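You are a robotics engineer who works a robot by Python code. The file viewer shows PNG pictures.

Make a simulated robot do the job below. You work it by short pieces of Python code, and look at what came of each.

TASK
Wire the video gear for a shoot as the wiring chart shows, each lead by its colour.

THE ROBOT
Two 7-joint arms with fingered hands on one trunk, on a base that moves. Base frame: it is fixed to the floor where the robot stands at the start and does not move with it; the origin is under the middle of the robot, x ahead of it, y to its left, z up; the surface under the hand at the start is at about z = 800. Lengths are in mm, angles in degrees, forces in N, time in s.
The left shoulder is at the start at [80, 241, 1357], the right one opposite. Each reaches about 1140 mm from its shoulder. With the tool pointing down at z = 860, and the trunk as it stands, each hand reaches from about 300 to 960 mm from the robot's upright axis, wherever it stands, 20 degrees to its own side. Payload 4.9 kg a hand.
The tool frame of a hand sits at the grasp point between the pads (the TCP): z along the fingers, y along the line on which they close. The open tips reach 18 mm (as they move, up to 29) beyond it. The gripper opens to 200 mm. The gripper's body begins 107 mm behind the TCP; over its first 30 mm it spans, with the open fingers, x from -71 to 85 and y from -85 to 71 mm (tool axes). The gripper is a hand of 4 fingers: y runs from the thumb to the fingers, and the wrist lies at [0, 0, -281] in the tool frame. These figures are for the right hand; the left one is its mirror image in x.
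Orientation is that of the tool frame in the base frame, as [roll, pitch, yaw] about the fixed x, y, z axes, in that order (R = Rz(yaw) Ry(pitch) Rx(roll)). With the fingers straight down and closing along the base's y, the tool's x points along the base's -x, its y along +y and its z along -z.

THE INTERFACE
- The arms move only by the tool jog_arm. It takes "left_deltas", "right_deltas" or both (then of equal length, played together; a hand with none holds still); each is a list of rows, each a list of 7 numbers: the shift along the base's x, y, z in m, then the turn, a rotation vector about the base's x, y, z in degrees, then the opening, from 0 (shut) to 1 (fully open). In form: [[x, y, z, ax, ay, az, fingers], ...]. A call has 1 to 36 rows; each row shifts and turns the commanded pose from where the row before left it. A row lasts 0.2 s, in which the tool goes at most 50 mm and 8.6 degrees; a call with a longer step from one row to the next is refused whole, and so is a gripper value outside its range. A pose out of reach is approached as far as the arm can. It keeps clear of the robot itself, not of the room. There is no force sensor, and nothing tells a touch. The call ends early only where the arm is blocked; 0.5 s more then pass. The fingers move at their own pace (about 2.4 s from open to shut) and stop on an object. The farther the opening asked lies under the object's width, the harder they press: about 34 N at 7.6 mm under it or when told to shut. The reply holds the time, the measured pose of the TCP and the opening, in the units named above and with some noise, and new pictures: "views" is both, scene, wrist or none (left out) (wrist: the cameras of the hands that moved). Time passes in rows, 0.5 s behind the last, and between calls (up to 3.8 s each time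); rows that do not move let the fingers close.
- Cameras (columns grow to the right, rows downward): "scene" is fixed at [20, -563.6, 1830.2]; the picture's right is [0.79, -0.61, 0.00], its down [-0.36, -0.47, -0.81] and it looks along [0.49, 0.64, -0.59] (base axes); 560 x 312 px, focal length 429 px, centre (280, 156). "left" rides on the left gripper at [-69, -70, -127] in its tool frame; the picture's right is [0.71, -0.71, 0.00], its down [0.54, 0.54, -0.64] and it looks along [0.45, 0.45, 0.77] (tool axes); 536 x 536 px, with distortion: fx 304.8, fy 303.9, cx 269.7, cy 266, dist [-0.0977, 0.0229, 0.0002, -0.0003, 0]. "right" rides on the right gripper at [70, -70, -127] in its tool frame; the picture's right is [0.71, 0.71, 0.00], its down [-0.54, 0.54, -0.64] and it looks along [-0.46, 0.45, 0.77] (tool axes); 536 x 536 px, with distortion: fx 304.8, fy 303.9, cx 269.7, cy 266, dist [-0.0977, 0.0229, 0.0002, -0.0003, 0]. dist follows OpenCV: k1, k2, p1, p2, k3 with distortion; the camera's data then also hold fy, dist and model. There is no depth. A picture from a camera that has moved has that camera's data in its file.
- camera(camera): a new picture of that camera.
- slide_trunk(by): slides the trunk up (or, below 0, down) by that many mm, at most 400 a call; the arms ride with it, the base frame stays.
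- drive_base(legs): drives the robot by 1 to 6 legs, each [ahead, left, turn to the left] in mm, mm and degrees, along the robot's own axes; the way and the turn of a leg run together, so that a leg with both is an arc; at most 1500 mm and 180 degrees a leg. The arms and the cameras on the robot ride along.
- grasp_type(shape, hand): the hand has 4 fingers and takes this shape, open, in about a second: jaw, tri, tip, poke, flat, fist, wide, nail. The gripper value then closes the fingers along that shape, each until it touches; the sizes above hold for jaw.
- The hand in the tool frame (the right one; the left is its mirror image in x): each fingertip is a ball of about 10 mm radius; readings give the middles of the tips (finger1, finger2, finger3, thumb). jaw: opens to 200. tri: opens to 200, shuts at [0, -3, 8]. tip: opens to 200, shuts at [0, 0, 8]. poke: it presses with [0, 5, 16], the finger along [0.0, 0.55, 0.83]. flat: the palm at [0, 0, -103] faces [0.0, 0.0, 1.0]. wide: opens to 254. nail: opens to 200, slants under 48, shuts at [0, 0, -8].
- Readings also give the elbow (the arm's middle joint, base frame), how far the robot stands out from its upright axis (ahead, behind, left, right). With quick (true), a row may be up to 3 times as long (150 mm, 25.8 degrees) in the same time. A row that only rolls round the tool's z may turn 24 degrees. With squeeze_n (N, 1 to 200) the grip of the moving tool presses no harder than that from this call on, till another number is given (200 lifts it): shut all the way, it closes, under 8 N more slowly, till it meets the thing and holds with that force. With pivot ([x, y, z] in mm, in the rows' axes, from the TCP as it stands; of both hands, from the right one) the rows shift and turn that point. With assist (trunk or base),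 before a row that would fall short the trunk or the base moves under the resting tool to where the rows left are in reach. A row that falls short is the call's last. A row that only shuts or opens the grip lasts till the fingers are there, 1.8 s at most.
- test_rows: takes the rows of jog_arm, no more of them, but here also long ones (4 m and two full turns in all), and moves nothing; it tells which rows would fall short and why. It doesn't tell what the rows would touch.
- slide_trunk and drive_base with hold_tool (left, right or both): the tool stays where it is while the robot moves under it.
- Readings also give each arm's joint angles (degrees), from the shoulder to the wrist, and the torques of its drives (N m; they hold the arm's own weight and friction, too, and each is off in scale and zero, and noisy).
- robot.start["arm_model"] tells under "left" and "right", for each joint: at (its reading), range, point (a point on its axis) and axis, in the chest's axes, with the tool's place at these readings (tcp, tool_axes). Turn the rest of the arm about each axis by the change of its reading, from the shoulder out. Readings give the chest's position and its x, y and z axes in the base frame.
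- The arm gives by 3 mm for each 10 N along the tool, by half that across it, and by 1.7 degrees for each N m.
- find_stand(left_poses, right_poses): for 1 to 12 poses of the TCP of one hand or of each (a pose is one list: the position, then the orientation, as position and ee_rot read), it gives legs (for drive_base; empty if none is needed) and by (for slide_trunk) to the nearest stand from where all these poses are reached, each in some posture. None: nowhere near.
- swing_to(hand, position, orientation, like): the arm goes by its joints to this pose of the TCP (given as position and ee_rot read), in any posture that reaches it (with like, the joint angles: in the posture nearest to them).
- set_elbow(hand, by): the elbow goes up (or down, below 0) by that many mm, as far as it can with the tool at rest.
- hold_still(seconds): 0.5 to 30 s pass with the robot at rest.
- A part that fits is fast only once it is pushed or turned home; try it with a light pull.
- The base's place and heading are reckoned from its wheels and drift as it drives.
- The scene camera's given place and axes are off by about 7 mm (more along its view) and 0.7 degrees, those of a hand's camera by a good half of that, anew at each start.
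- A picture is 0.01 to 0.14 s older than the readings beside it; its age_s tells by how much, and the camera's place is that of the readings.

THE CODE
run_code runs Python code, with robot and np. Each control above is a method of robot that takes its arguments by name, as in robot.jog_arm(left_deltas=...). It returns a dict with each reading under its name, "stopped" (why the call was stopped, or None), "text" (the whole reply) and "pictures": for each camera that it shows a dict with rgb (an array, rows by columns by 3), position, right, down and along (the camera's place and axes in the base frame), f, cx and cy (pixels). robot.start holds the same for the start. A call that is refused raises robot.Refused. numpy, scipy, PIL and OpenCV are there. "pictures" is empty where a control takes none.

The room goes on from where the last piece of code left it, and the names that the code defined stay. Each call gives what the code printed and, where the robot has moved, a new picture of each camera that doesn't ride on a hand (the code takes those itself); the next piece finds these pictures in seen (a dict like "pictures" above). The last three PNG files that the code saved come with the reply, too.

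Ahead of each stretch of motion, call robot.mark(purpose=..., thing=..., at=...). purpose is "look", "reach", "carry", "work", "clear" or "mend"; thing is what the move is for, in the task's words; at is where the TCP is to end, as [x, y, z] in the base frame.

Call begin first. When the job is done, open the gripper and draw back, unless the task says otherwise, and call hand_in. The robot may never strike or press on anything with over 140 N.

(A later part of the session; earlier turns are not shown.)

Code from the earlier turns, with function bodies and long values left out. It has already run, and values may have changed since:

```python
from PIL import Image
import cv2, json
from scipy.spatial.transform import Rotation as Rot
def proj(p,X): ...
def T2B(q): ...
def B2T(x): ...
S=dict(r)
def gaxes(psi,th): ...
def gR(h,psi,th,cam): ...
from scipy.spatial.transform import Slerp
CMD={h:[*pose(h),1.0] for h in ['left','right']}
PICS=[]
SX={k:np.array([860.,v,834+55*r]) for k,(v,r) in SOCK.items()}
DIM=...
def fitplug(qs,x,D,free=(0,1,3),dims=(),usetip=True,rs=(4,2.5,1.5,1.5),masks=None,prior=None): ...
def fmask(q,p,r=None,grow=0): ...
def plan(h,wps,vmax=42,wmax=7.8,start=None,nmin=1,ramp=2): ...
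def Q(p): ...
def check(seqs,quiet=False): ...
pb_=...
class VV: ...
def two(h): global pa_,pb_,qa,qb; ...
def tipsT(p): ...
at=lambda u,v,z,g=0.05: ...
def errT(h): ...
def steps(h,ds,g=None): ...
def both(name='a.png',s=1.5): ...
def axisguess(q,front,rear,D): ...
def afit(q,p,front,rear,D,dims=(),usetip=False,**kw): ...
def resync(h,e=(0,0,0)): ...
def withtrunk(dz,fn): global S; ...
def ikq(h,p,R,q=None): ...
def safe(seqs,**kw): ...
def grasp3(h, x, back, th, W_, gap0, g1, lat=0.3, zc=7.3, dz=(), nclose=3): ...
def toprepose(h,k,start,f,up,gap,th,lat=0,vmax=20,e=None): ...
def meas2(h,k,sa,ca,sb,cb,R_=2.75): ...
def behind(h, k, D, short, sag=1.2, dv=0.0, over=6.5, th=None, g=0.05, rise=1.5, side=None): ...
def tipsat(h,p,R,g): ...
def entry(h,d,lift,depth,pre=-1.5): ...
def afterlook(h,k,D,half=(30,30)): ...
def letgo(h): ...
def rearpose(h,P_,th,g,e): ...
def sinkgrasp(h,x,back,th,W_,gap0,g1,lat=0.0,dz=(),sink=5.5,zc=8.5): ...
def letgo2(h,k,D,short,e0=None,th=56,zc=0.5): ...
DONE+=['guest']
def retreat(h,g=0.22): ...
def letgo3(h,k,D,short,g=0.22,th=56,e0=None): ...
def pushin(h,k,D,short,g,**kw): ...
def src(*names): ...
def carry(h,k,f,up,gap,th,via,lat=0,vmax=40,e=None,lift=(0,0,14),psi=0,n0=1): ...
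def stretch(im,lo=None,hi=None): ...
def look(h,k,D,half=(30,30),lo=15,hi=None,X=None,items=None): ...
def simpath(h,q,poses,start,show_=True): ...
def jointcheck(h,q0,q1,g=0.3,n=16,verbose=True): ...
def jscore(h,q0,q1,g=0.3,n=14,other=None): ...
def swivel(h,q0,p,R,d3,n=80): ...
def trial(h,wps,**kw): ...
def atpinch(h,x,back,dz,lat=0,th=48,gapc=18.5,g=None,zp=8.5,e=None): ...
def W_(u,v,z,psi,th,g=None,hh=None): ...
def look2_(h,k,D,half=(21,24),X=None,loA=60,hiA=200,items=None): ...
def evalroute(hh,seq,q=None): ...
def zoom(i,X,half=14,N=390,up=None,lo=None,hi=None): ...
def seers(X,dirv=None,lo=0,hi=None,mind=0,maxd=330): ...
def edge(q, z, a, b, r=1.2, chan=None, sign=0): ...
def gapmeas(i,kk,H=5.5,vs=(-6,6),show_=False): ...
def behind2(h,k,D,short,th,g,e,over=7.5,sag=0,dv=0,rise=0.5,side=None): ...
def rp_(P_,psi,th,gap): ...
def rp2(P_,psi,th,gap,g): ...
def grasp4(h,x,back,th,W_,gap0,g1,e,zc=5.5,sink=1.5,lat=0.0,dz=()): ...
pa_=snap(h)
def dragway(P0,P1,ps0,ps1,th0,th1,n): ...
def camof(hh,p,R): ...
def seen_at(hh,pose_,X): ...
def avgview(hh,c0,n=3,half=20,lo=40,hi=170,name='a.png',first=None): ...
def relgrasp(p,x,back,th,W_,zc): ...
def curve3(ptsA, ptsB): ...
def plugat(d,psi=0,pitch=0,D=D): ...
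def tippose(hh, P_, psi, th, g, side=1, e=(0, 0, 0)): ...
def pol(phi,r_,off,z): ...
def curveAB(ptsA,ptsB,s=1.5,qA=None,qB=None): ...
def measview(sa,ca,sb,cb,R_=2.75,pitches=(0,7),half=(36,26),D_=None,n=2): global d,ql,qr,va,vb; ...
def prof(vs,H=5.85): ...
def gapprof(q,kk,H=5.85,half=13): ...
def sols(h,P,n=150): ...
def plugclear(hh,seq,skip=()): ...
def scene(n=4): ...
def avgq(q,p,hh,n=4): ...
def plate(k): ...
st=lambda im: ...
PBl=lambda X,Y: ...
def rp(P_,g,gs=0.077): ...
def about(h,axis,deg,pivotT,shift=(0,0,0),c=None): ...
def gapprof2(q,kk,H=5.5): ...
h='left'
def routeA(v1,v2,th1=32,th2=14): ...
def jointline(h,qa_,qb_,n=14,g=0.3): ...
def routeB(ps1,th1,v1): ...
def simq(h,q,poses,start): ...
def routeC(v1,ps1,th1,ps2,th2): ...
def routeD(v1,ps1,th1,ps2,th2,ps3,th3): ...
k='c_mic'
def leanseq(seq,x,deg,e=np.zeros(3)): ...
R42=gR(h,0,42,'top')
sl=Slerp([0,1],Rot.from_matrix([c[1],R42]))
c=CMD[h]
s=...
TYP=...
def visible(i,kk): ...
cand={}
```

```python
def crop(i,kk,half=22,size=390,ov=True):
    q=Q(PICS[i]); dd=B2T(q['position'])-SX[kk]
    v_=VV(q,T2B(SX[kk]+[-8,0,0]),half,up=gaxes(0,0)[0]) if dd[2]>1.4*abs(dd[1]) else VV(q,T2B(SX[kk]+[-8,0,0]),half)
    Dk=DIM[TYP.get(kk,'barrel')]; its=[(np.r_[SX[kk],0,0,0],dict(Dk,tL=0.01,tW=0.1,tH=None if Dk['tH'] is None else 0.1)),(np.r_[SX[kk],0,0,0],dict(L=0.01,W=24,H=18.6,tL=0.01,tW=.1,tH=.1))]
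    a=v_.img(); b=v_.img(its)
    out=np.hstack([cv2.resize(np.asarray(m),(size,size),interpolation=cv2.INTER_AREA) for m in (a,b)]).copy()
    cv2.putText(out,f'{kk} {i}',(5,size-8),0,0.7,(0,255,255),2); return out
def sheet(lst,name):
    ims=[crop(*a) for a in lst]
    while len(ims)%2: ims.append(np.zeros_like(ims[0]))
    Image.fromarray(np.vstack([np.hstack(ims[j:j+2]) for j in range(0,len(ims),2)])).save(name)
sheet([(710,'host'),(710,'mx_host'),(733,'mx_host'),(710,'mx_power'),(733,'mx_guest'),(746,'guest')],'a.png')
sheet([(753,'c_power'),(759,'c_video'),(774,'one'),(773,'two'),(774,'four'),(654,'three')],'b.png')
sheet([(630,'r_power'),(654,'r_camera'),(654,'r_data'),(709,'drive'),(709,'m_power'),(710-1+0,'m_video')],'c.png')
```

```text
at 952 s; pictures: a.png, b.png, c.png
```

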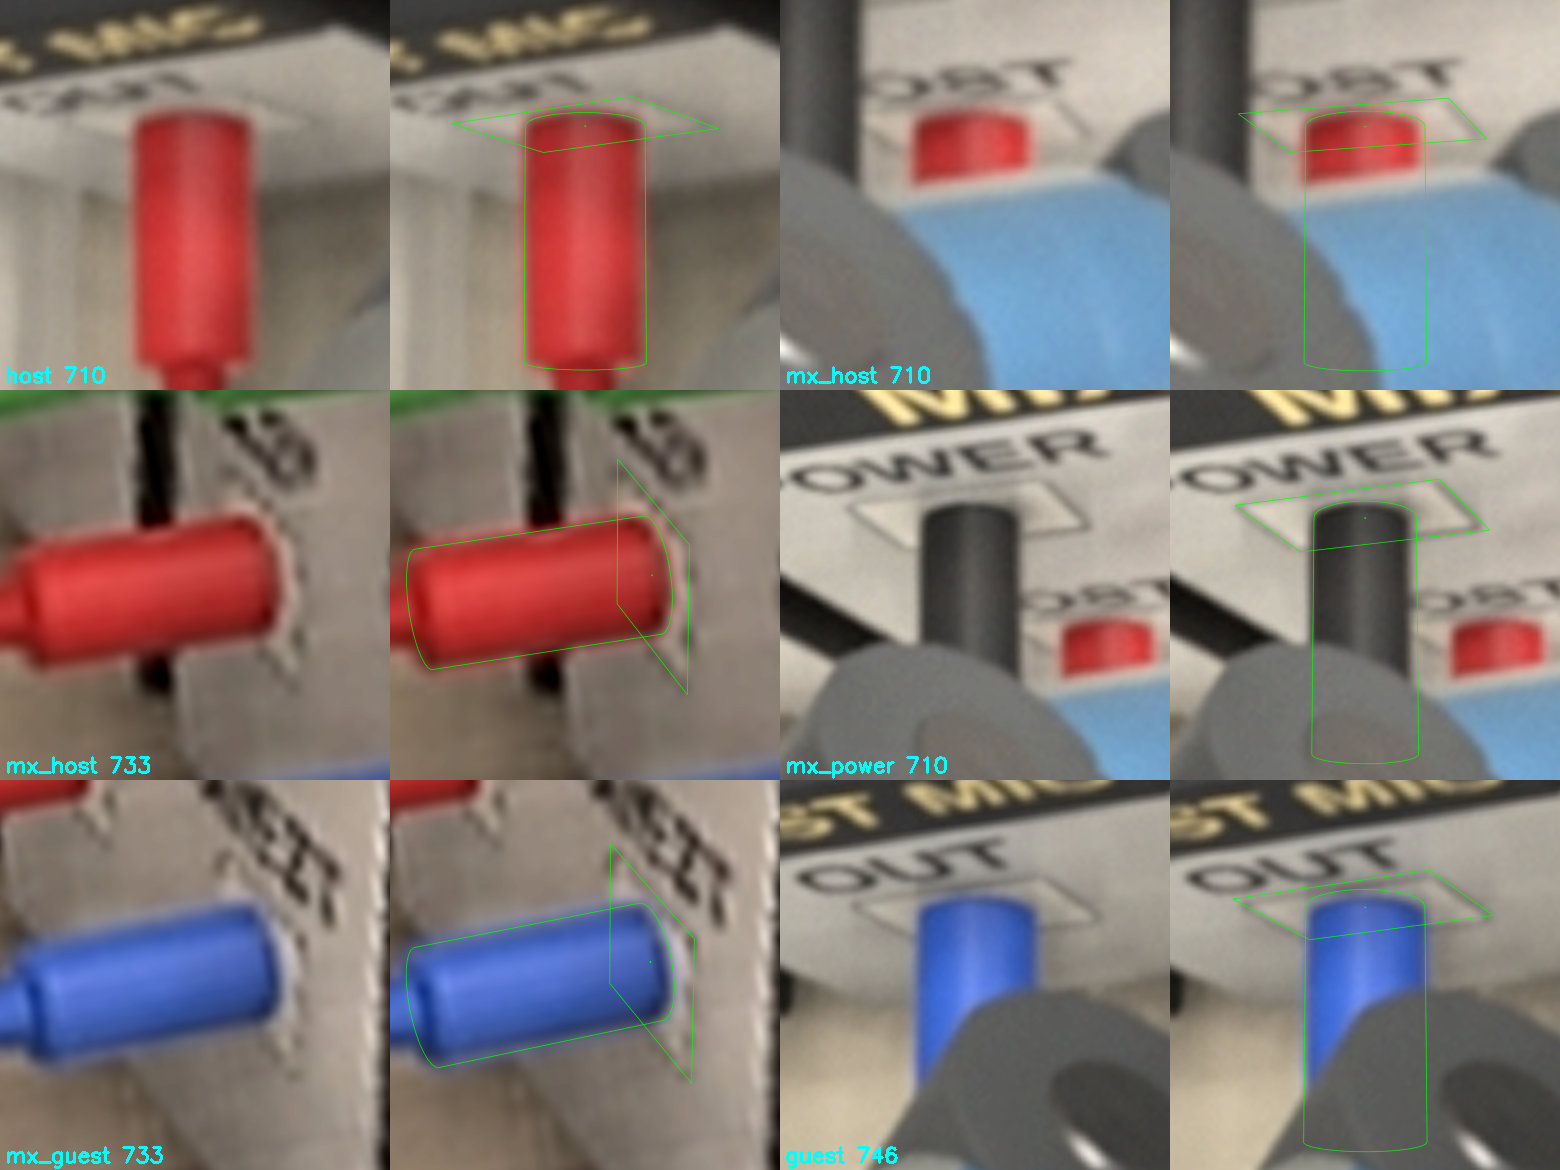

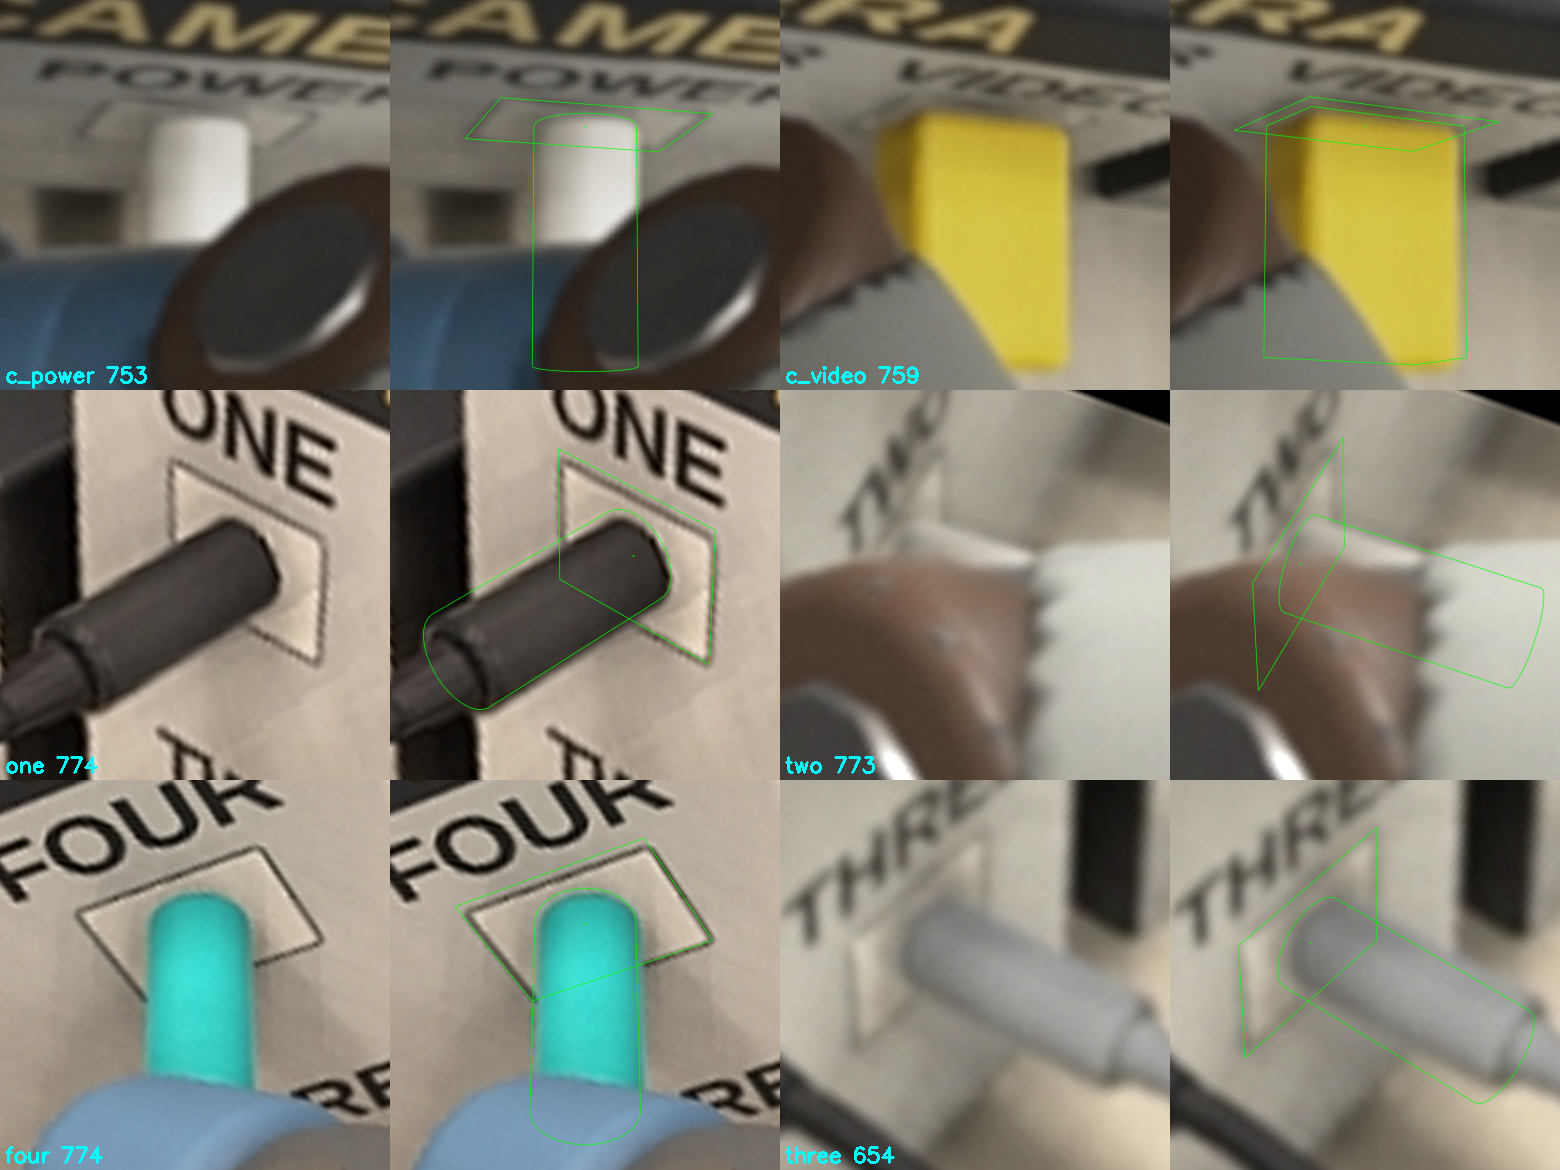

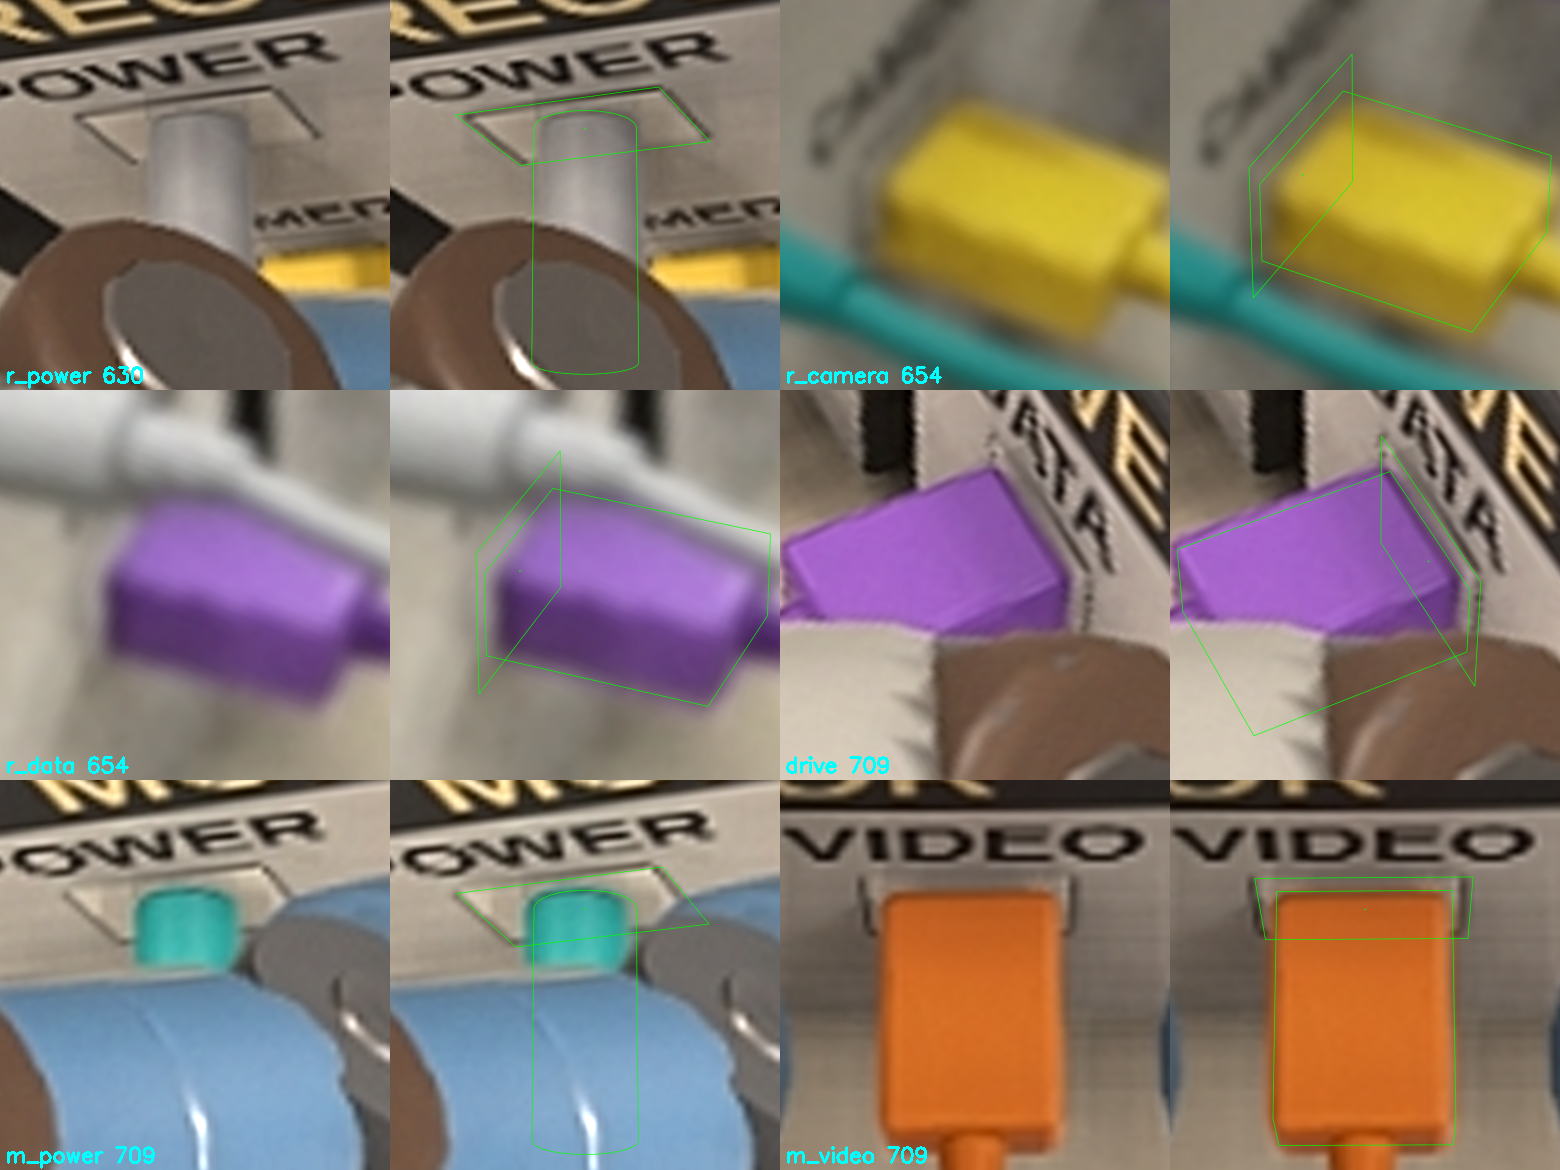

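```python
for kk in ['drive','r_data']:
    c_=[]
    for i in range(len(PICS)-1,330,-1):
        p=PICS[i]
        if p.get('cam') not in('left','right'): continue
        dd=B2T(p['position'])-SX[kk]
        if np.linalg.norm(dd)<290 and (not c_ or np.linalg.norm(dd-c_[-1][1])>8): c_.append((i,dd.round()))
    print(kk,[(i,d_.astype(int).tolist()) for i,d_ in c_])
print([ (i,PICS[i].get('cam')) for i in range(704,714)])
```

```text
drive [(774, [-141, 163, 187]), (709, [-86, -158, 207]), (700, [-113, 129, 191]), (699, [-86, -157, 207]), (698, [-112, 128, 191]), (697, [-100, -141, 159]), (696, [-112, 128, 191]), (695, [-100, -139, 156]), (694, [-113, 128, 191]), (693, [-104, -138, 154]), (692, [-113, 128, 191]), (691, [-106, -141, 156]), (690, [-113, 128, 191]), (687, [-94, -155, 164]), (686, [-113, 129, 191]), (685, [-95, -151, 161]), (684, [-112, 128, 191]), (680, [-72, -160, 179]), (679, [-112, 129, 191]), (678, [-46, -159, 170]), (677, [-113, 128, 191]), (676, [-54, -159, 170]), (675, [-112, 127, 190]), (670, [-60, -159, 171]), (669, [-112, 127, 190]), (664, [-68, -156, 172]), (653, [-87, 80, 263]), (651, [-52, 81, 229]), (647, [-66, 84, 245]), (645, [-41, 83, 227]), (641, [-51, 84, 227]), (630, [-69, 83, 226]), (520, [-129, -6, 184]), (445, [-113, -91, 200]), (443, [-84, -85, 168]), (439, [-96, -86, 167]), (437, [-33, -85, 178]), (430, [-46, -85, 173]), (396, [-127, -67, 180]), (373, [-75, 82, 170]), (370, [-68, 101, 173]), (368, [-53, 102, 169]), (366, [-61, 102, 170]), (360, [-62, 85, 171]), (352, [-74, 81, 171]), (351, [-180, 18, 147]), (349, [-182, 23, 169]), (343, [-78, -18, 174]), (341, [-67, -19, 168]), (339, [-75, -18, 170]), (337, [-83, -19, 168]), (335, [-76, 0, 173])]
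r_data [(774, [-141, 80, 187]), (700, [-113, 46, 191]), (695, [-100, -222, 156]), (694, [-113, 45, 191]), (693, [-104, -221, 154]), (692, [-113, 45, 191]), (653, [-87, -3, 263]), (651, [-52, -2, 229]), (647, [-65, 1, 245]), (645, [-41, 0, 227]), (641, [-50, 1, 227]), (635, [-58, 2, 226]), (630, [-69, 0, 226]), (520, [-129, -89, 184]), (446, [-116, 125, 190]), (445, [-113, -174, 200]), (444, [-116, 125, 190]), (443, [-84, -168, 168]), (442, [-116, 126, 191]), (441, [-86, -168, 164]), (440, [-116, 126, 191]), (439, [-95, -169, 167]), (438, [-116, 126, 191]), (437, [-33, -168, 178]), (436, [-116, 126, 191]), (435, [-34, -169, 178]), (434, [-115, 126, 192]), (430, [-46, -168, 173]), (429, [-115, 126, 192]), (424, [-47, -171, 170]), (396, [-126, -150, 180]), (395, [-82, 143, 221]), (394, [-125, -150, 180]), (393, [-95, 142, 226]), (392, [-126, -150, 180]), (391, [-32, 142, 230]), (390, [-125, -149, 180]), (389, [-47, 142, 225]), (386, [-124, -148, 181]), (373, [-75, -1, 170]), (370, [-68, 18, 173]), (368, [-53, 19, 169]), (364, [-62, 18, 170]), (360, [-61, 2, 171]), (354, [-69, 4, 169]), (351, [-180, -65, 147]), (349, [-181, -60, 169]), (343, [-78, -101, 174]), (341, [-67, -102, 168]), (337, [-83, -102, 168]), (335, [-76, -83, 173])]
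[(704, 'left'), (705, 'left'), (706, 'right'), (707, 'left'), (708, 'left'), (709, 'right'), (710, 'left'), (711, 'right'), (712, 'right'), (713, 'right')]
at 952 s; pictures: none, as the robot has not moved
```

```python
ims=[crop(i,kk,half=20,size=390) for i,kk in [(437,'drive'),(430,'drive'),(678,'drive'),(676,'drive'),(700,'drive'),(645,'drive'),(651,'drive'),(520,'drive')]]
Image.fromarray(np.vstack([np.hstack(ims[j:j+2]) for j in range(0,8,2)])).save('a.png')
ims=[crop(i,kk,half=20,size=390) for i,kk in [(391,'r_data'),(389,'r_data'),(437,'r_data'),(430,'r_data'),(395,'r_data'),(373,'r_data')]]
Image.fromarray(np.vstack([np.hstack(ims[j:j+2]) for j in range(0,6,2)])).save('b.png')
```

```text
at 952 s; pictures: a.png, b.png
```

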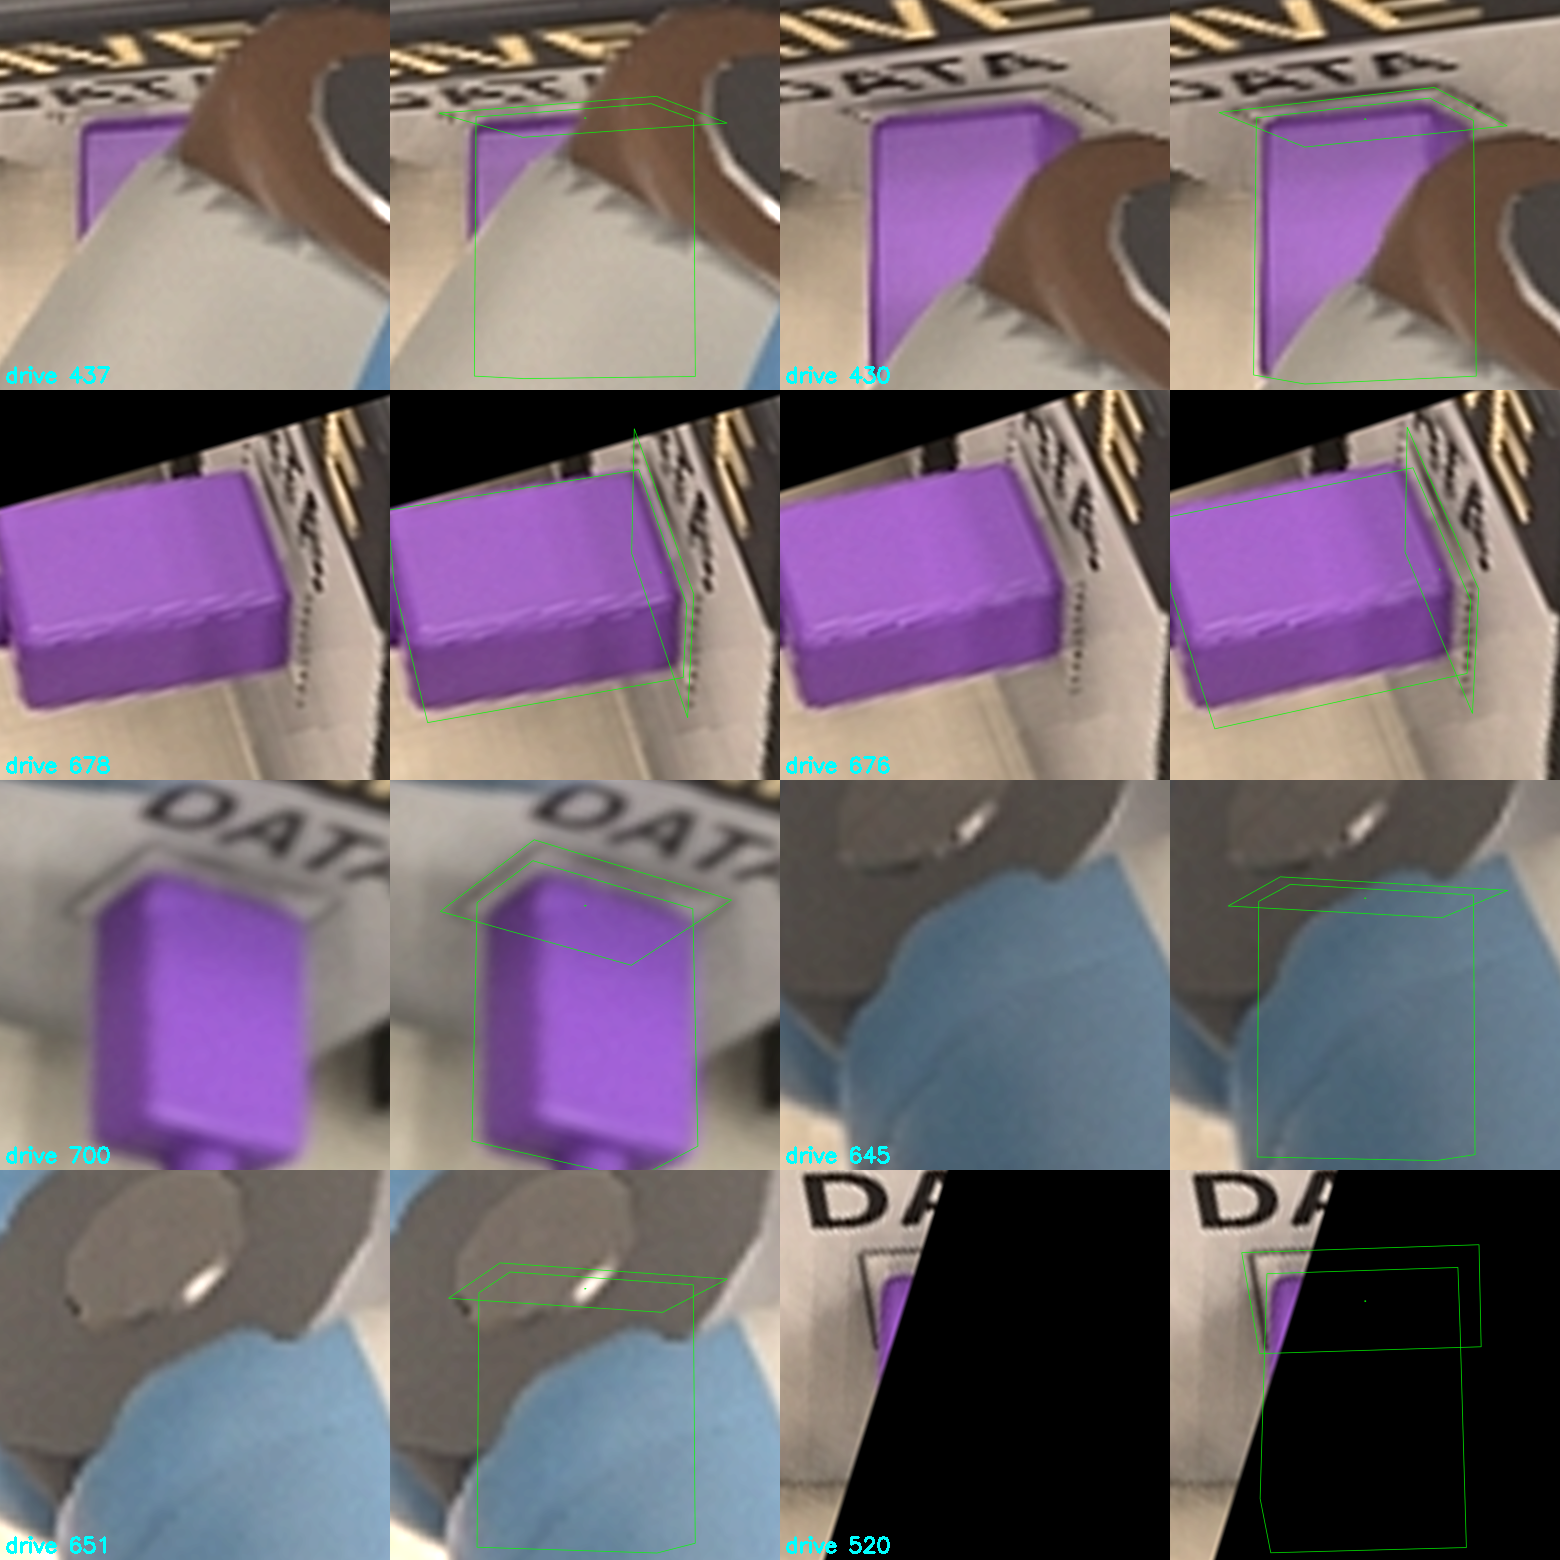

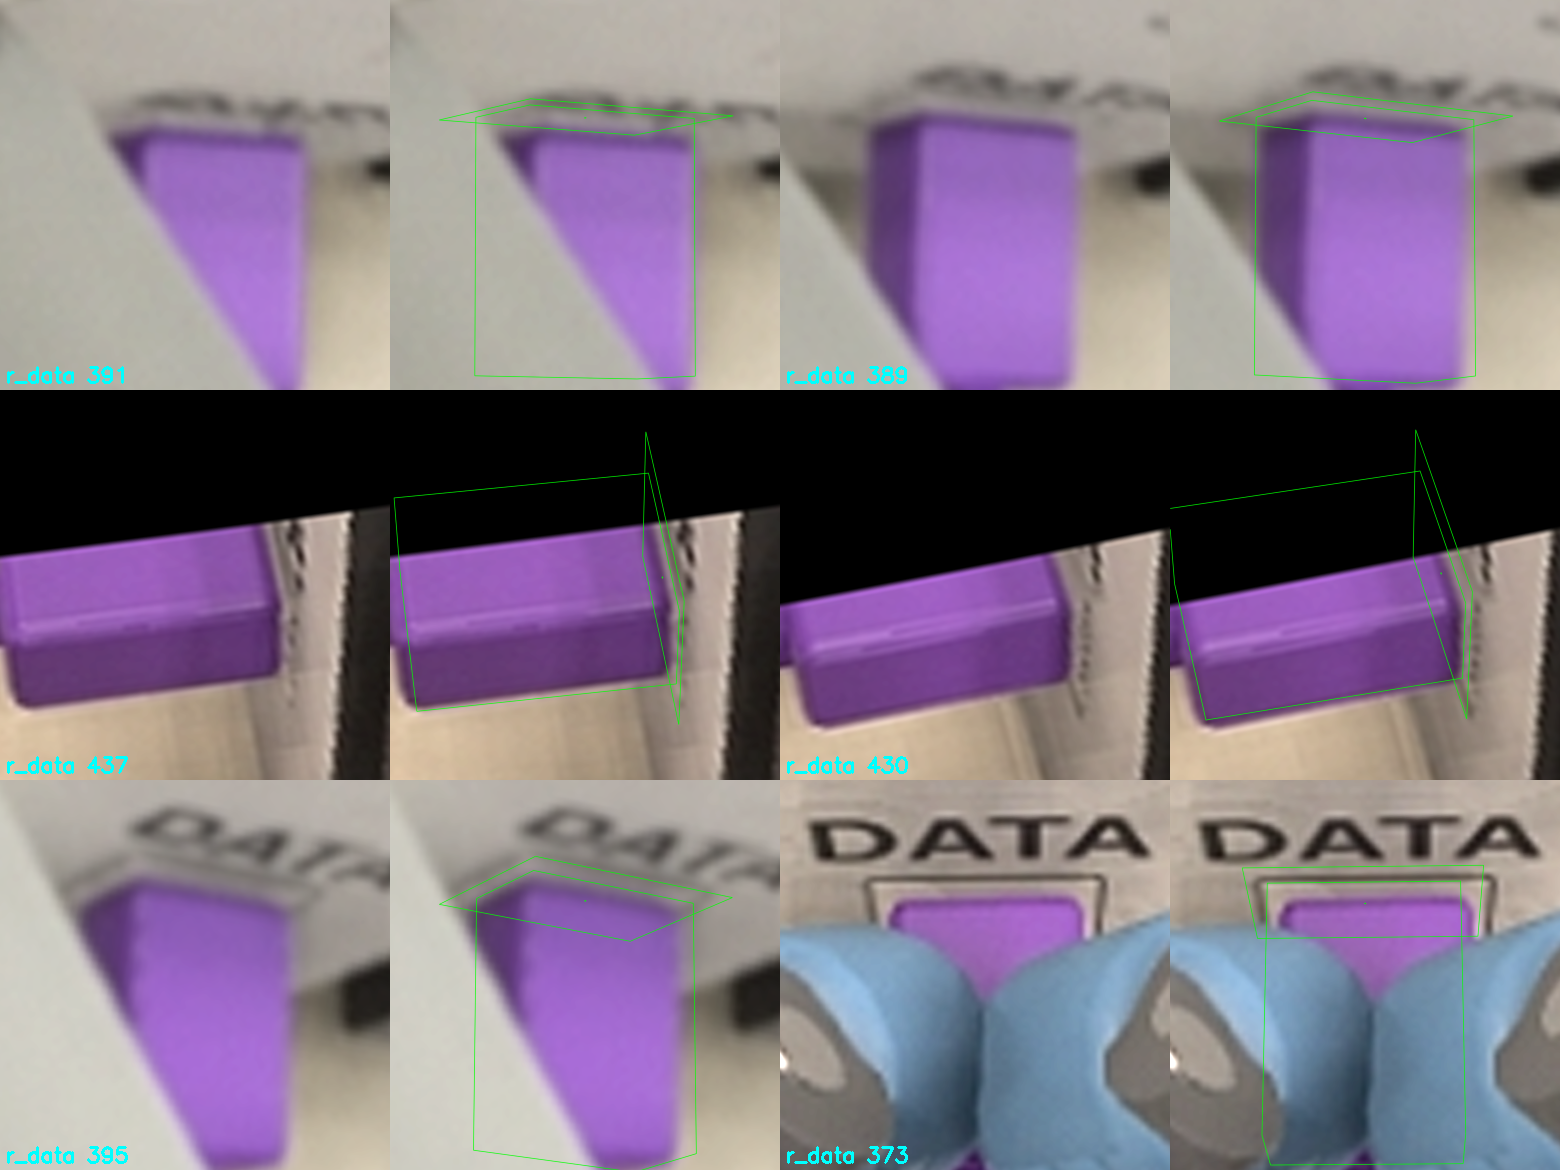

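```python
for kk,rg in [('drive',range(333,352)),('r_data',range(352,377)),('r_camera',range(144,160)),('c_video',range(164,178))]:
    for i in rg:
        p=PICS[i]
        if 'tcp' not in p or p.get('cam') not in ('left','right'): continue
        dd=B2T(p['tcp'])-SX[kk]
        if abs(dd[1])<25 and dd[0]>-80:
            lag=B2T(p['tcp'])-B2T(p['cmd'][0])
            try: g_=gapmeas(i,kk,vs=(-3,3))[2]
            except Exception: g_=None
            print(kk,i,p['cam'],dd.round(1),'lag',lag.round(1),'gap',g_)
```

```text
drive 335 left [-47.8   0.3  15.9] lag [-0.6  0.7  2.1] gap 1.91
drive 337 left [-43.2  -1.5  15.2] lag [-2.9 -0.1  1.9] gap 1.67
drive 339 left [-35.1  -1.3  14.9] lag [-3.8 -0.3  1.5] gap 1.86
drive 341 left [-27.    0.   15.4] lag [-7.7  1.   1.7] gap 2.08
drive 343 left [-36.4   0.5  18.7] lag [-2.1  0.9 -0. ] gap 0.37
r_data 352 right [-44.5   0.1  14.5] lag [-1.6  0.1  1.2] gap -0.93
r_data 354 right [-36.5   0.7  12.2] lag [-1.5 -0.5 -0.2] gap None
r_data 356 right [-32.3   0.8  12.8] lag [-6.3  0.4  0.2] gap -0.69
r_data 358 right [-31.9   1.   12.8] lag [-6.4  0.5  1.3] gap -0.68
r_data 360 right [-30.8   0.8  14.5] lag [-4.5  0.7  0.9] gap None
r_data 362 right [-34.    1.3  12.8] lag [-0.9 -0.   0. ] gap None
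r_data 364 right [-30.6   2.1  13.2] lag [-3.5  0.8  0.4] gap None
r_data 366 right [-28.5   0.5  12.8] lag [-5.4  0.1 -0.5] gap None
r_data 368 right [-23.7   2.1  14.5] lag [-8.6  2.   1.4] gap 2.51
r_data 370 right [-34.9   0.8  17.7] lag [ 0.2  0.4 -0.4] gap 0.86
r_data 373 right [-36.7  -1.7  15.5] lag [-8.8 -0.1  0.2] gap 0.56
r_data 376 right [-77.3 -21.8  95.2] lag [0.6 0.7 0.4] gap 1.04
r_camera 144 right [-30.1   0.   12.2] lag [-2.3  1.4  1.3] gap None
r_camera 146 right [-22.1   1.3  12.8] lag [-4.3  2.6  1.9] gap 1.77
r_camera 148 right [-19.3  -1.2  12.9] lag [-7.   2.4  2.5] gap 2.4
r_camera 150 right [-18.7  -1.1  13.5] lag [-0.3  1.5  2.1] gap 2.4
r_camera 152 right [-39.2  -1.   20.8] lag [0.1 0.8 1.4] gap 0.26
r_camera 154 right [-35.5   0.   11.1] lag [-7.3  2.9  0.3] gap 1.24
r_camera 156 right [-36.1   0.   17. ] lag [-7.4  2.9  0.2] gap 0.24
r_camera 158 right [-53.7   1.1  33.8] lag [-0.9  1.   1. ] gap -0.22
c_video 164 right [-44.1   1.8  13.5] lag [-1.9  0.1  1.4] gap 1.3
c_video 166 right [-27.2   5.1  12.9] lag [-6.   3.4  2.3] gap 0.36
c_video 168 right [-28.8   3.2  13.3] lag [0.9 1.1 1.2] gap -1.2
c_video 170 right [-31.5   0.8  13.2] lag [-1.8  1.1  2. ] gap None
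c_video 172 right [-24.6   2.   14.4] lag [-2.   3.2  2.7] gap 0.71
c_video 174 right [-18.    0.9  14.4] lag [-6.9  4.   3.3] gap -0.43
c_video 176 right [-52.3   0.3  38.6] lag [-1.2  0.8  1.5] gap 0.02
at 952 s; pictures: none, as the robot has not moved
```

```python
for i in (654,652,446,444,648):
    q=Q(PICS[i]); out=[]
    for kk in ('r_camera','r_data','r_screen'):
        Dk=dict(DIM[TYP[kk]],L=26.8)
        try:
            xx,D2,ee=fitplug([q],np.r_[SX[kk],0,0,0],Dk,free=(0,1),dims=('L',),usetip=False,masks=[fmask(q,PICS[i])],rs=(2.5,1.5,1.5))
            out.append((kk,(xx[:2]-SX[kk][:2]).round(1).tolist(),'rear',round(xx[0]-SX[kk][0]-D2['L'],1),round(ee,2)))
        except Exception as ex_: out.append((kk,'x'))
    print(i,out)
ims=[crop(i,kk,half=24,size=390) for i,kk in [(446,'r_camera'),(446,'r_data'),(446,'drive'),(700,'r_screen')]]
Image.fromarray(np.vstack([np.hstack(ims[j:j+2]) for j in range(0,4,2)])).save('a.png')
```

```text
654 [('r_camera', [-1.9, 1.6], 'rear', np.float64(-27.9), 0.3), ('r_data', [-1.0, -0.5], 'rear', np.float64(-27.2), 0.48), ('r_screen', [-1.0, 0.3], 'rear', np.float64(-26.5), 0.34)]
652 [('r_camera', [-2.3, 1.7], 'rear', np.float64(-28.0), 0.32), ('r_data', [-1.2, -0.9], 'rear', np.float64(-27.4), 0.41), ('r_screen', [-2.2, 1.4], 'rear', np.float64(-27.3), 0.49)]
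446 [('r_camera', [0.0, 0.0], 'rear', np.float64(-26.8), 0.0), ('r_data', [-0.5, 0.2], 'rear', np.float64(-26.5), 0.41), ('r_screen', [-0.6, -0.2], 'rear', np.float64(-25.5), 0.25)]
444 [('r_camera', [0.0, 0.0], 'rear', np.float64(-26.8), 0.0), ('r_data', [-0.7, 0.1], 'rear', np.float64(-26.5), 0.42), ('r_screen', [-0.9, 0.9], 'rear', np.float64(-26.4), 0.27)]
648 [('r_camera', [-1.1, 1.6], 'rear', np.float64(-27.2), 0.25), ('r_data', [-0.3, -1.0], 'rear', np.float64(-26.5), 0.38), ('r_screen', [0.5, -1.7], 'rear', np.float64(-25.4), 0.39)]
at 952 s; pictures: a.png
```

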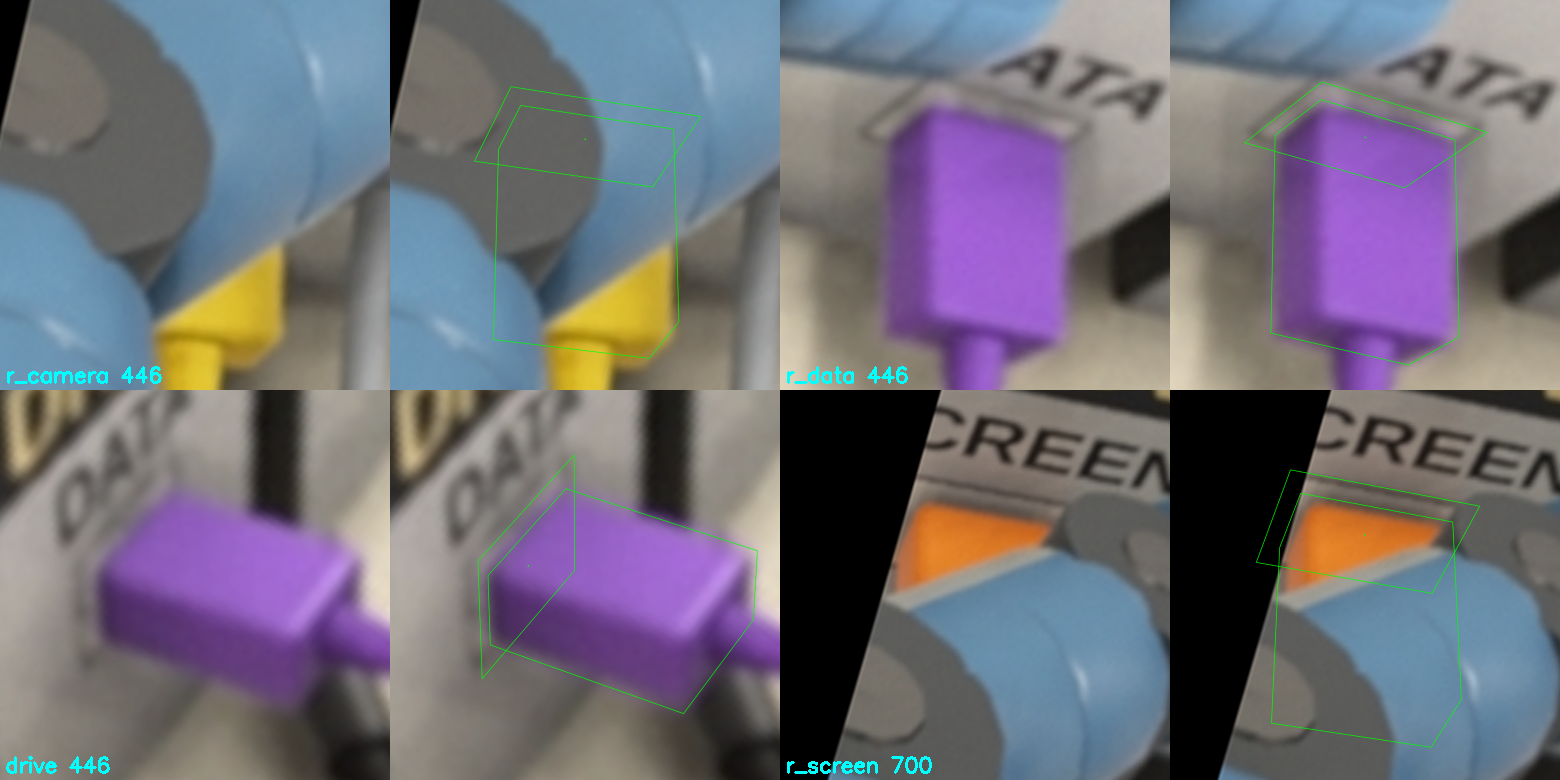

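```python
cl,cr=CMD['left'],CMD['right']
Pl=(T2B([665,400,1020]),gR('left',0,50,'top'),1.0); Pr=(T2B([650,-40,1030]),gR('right',8,55,'top'),1.0)
slr=Slerp([0,1],Rot.from_matrix([cr[1],Pr[1]]))
sl_=plan('left',[(T2B([740,335,955]),cl[1],0.6),Pl],vmax=30)
sr=plan('right',[(T2B([725,100,990]),slr(0.25).as_matrix(),0.8),Pr],vmax=32)
n=max(len(sl_),len(sr))+1; sl_+= [sl_[-1]]*(n-len(sl_)); sr+=[sr[-1]]*(n-len(sr))
b=check({'left':sl_,'right':sr}); print(plugclear('left',sl_),plugclear('right',sr))
assert b['arms'][0]>15 and b['wall'][0]>25 and b['dev'][0]>20
robot.mark(purpose='clear',thing='video gear',at=Pl[0].round().tolist())
r=safe({'left':sl_,'right':sr},squeeze_n=200)
two('left'); both('a.png')
qs_=scene(4); Image.fromarray(cv2.resize(qs_['rgb'][10:300,130:480],None,fx=4,fy=4,interpolation=cv2.INTER_CUBIC)).save('b.png')
```

```text
check 10 rows ikerr 0.2 {'wall': (178.2, ('left', 'tip', 7)), 'back': (164.3, ('left', 'tip', 0)), 'table': (56.3, ('left', 'tip', 0)), 'dev': (31.3, ('left', 'lens', 'tip', 0)), 'arms': (41.7, ('prox', 'tip', 0))} {'left': [-18.0, 109.0, 117.0, 138.0, -36.0, -82.0, 10.0], 'right': [20.0, 104.0, -115.0, 130.0, 27.0, -75.0, -111.0]}
(np.float64(48.6), 'tip', 'c_power', 0) (np.float64(30.3), 'tip', 'four', 0)
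10 rows {}
left T [ 665.8  399.2 1017. ] err [ 0.8 -0.8 -3. ] rerr [-0.08 -0.13  0.44] gap 199.8 q [-19.8, 106.9, 114.3, 139.2, -35.4, -84.1, 12.6] elbowT [ 515.   42. 1401.] t 954.0 stop None
right T [ 649.7  -42.7 1029.8] err [-0.3 -2.7 -0.2] rerr [ 0.21 -0.27  0.31] gap 200.0 q [20.9, 104.6, -113.9, 131.8, 26.9, -75.5, -111.3] elbowT [ 434. -442. 1386.] t 954.0 stop None
at 954 s; pictures: scene, a.png, b.png
```

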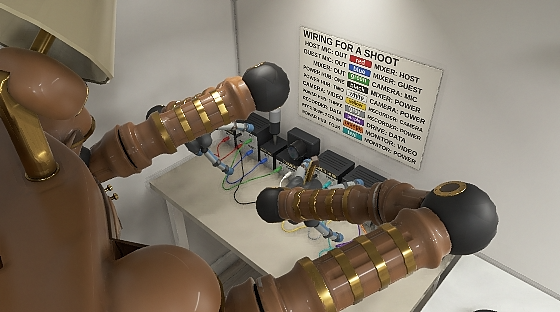

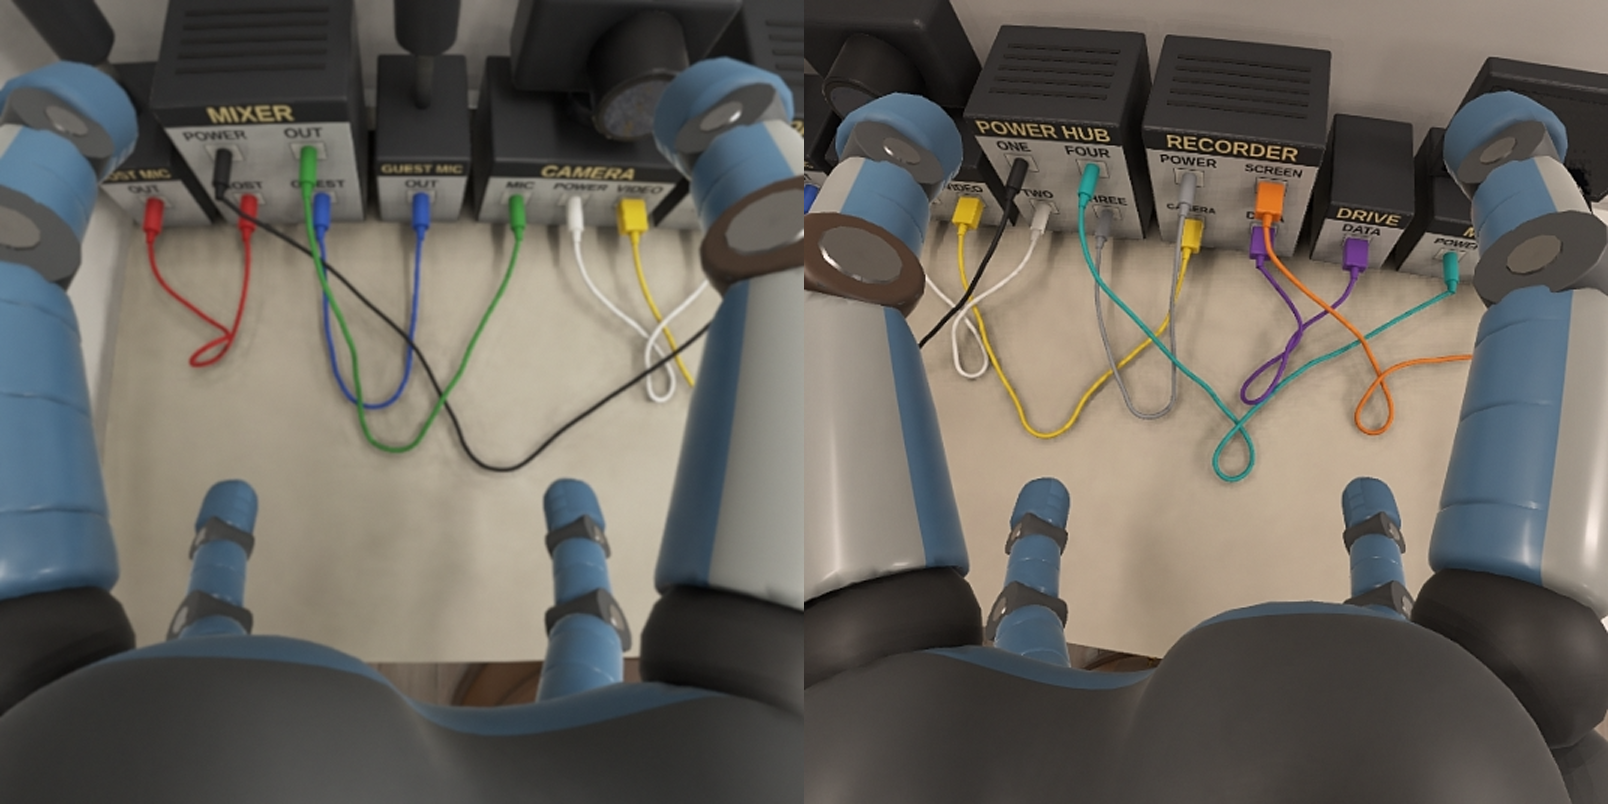

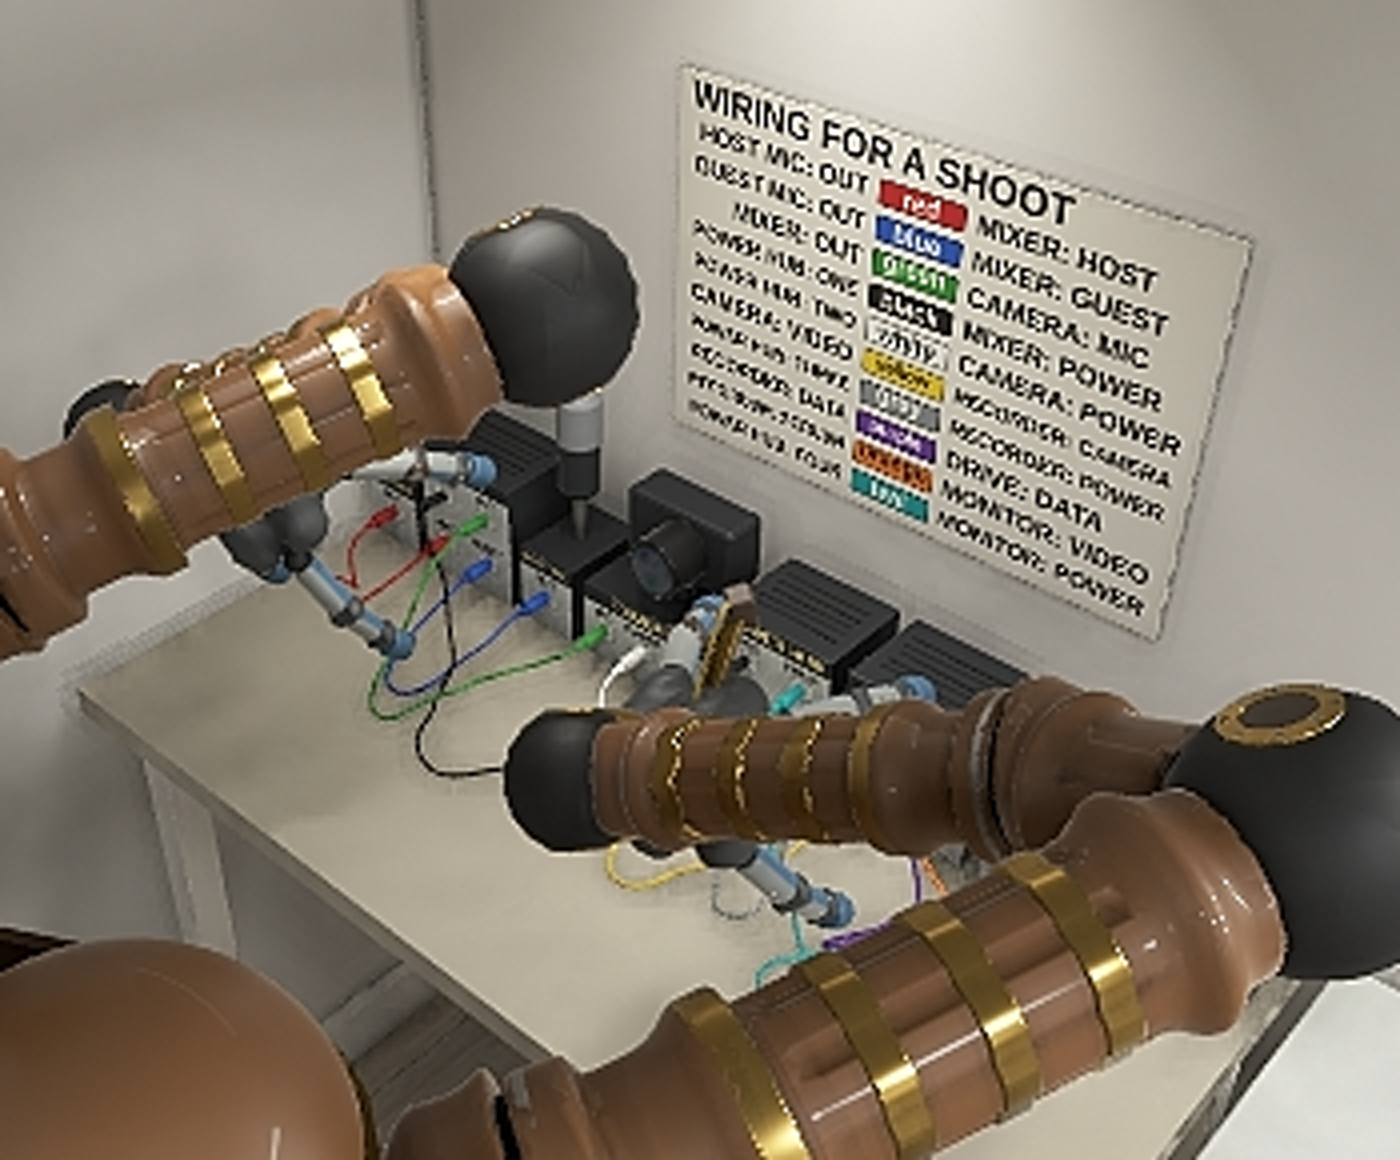

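```python
il,ir=pa_['id'],pb_['id']
ims=[crop(i,kk,half=24,size=390) for i,kk in [(ir,'two'),(ir,'three'),(ir,'r_camera'),(ir,'m_power'),(il,'c_mic'),(il,'mx_out'),(il,'host'),(il,'guest')]]
Image.fromarray(np.vstack([np.hstack(ims[j:j+2]) for j in range(0,8,2)])).save('a.png')
print(tipsT(pa_).round(),tipsT(pb_).round())
```

```text
[[ 721.  478. 1071.]
 [ 622.  477.  952.]
 [ 623.  321.  952.]
 [ 723.  322. 1072.]] [[ 711. -113. 1089.]
 [ 624. -125.  961.]
 [ 601.   29.  962.]
 [ 688.   41. 1089.]]
at 954 s; pictures: a.png
```

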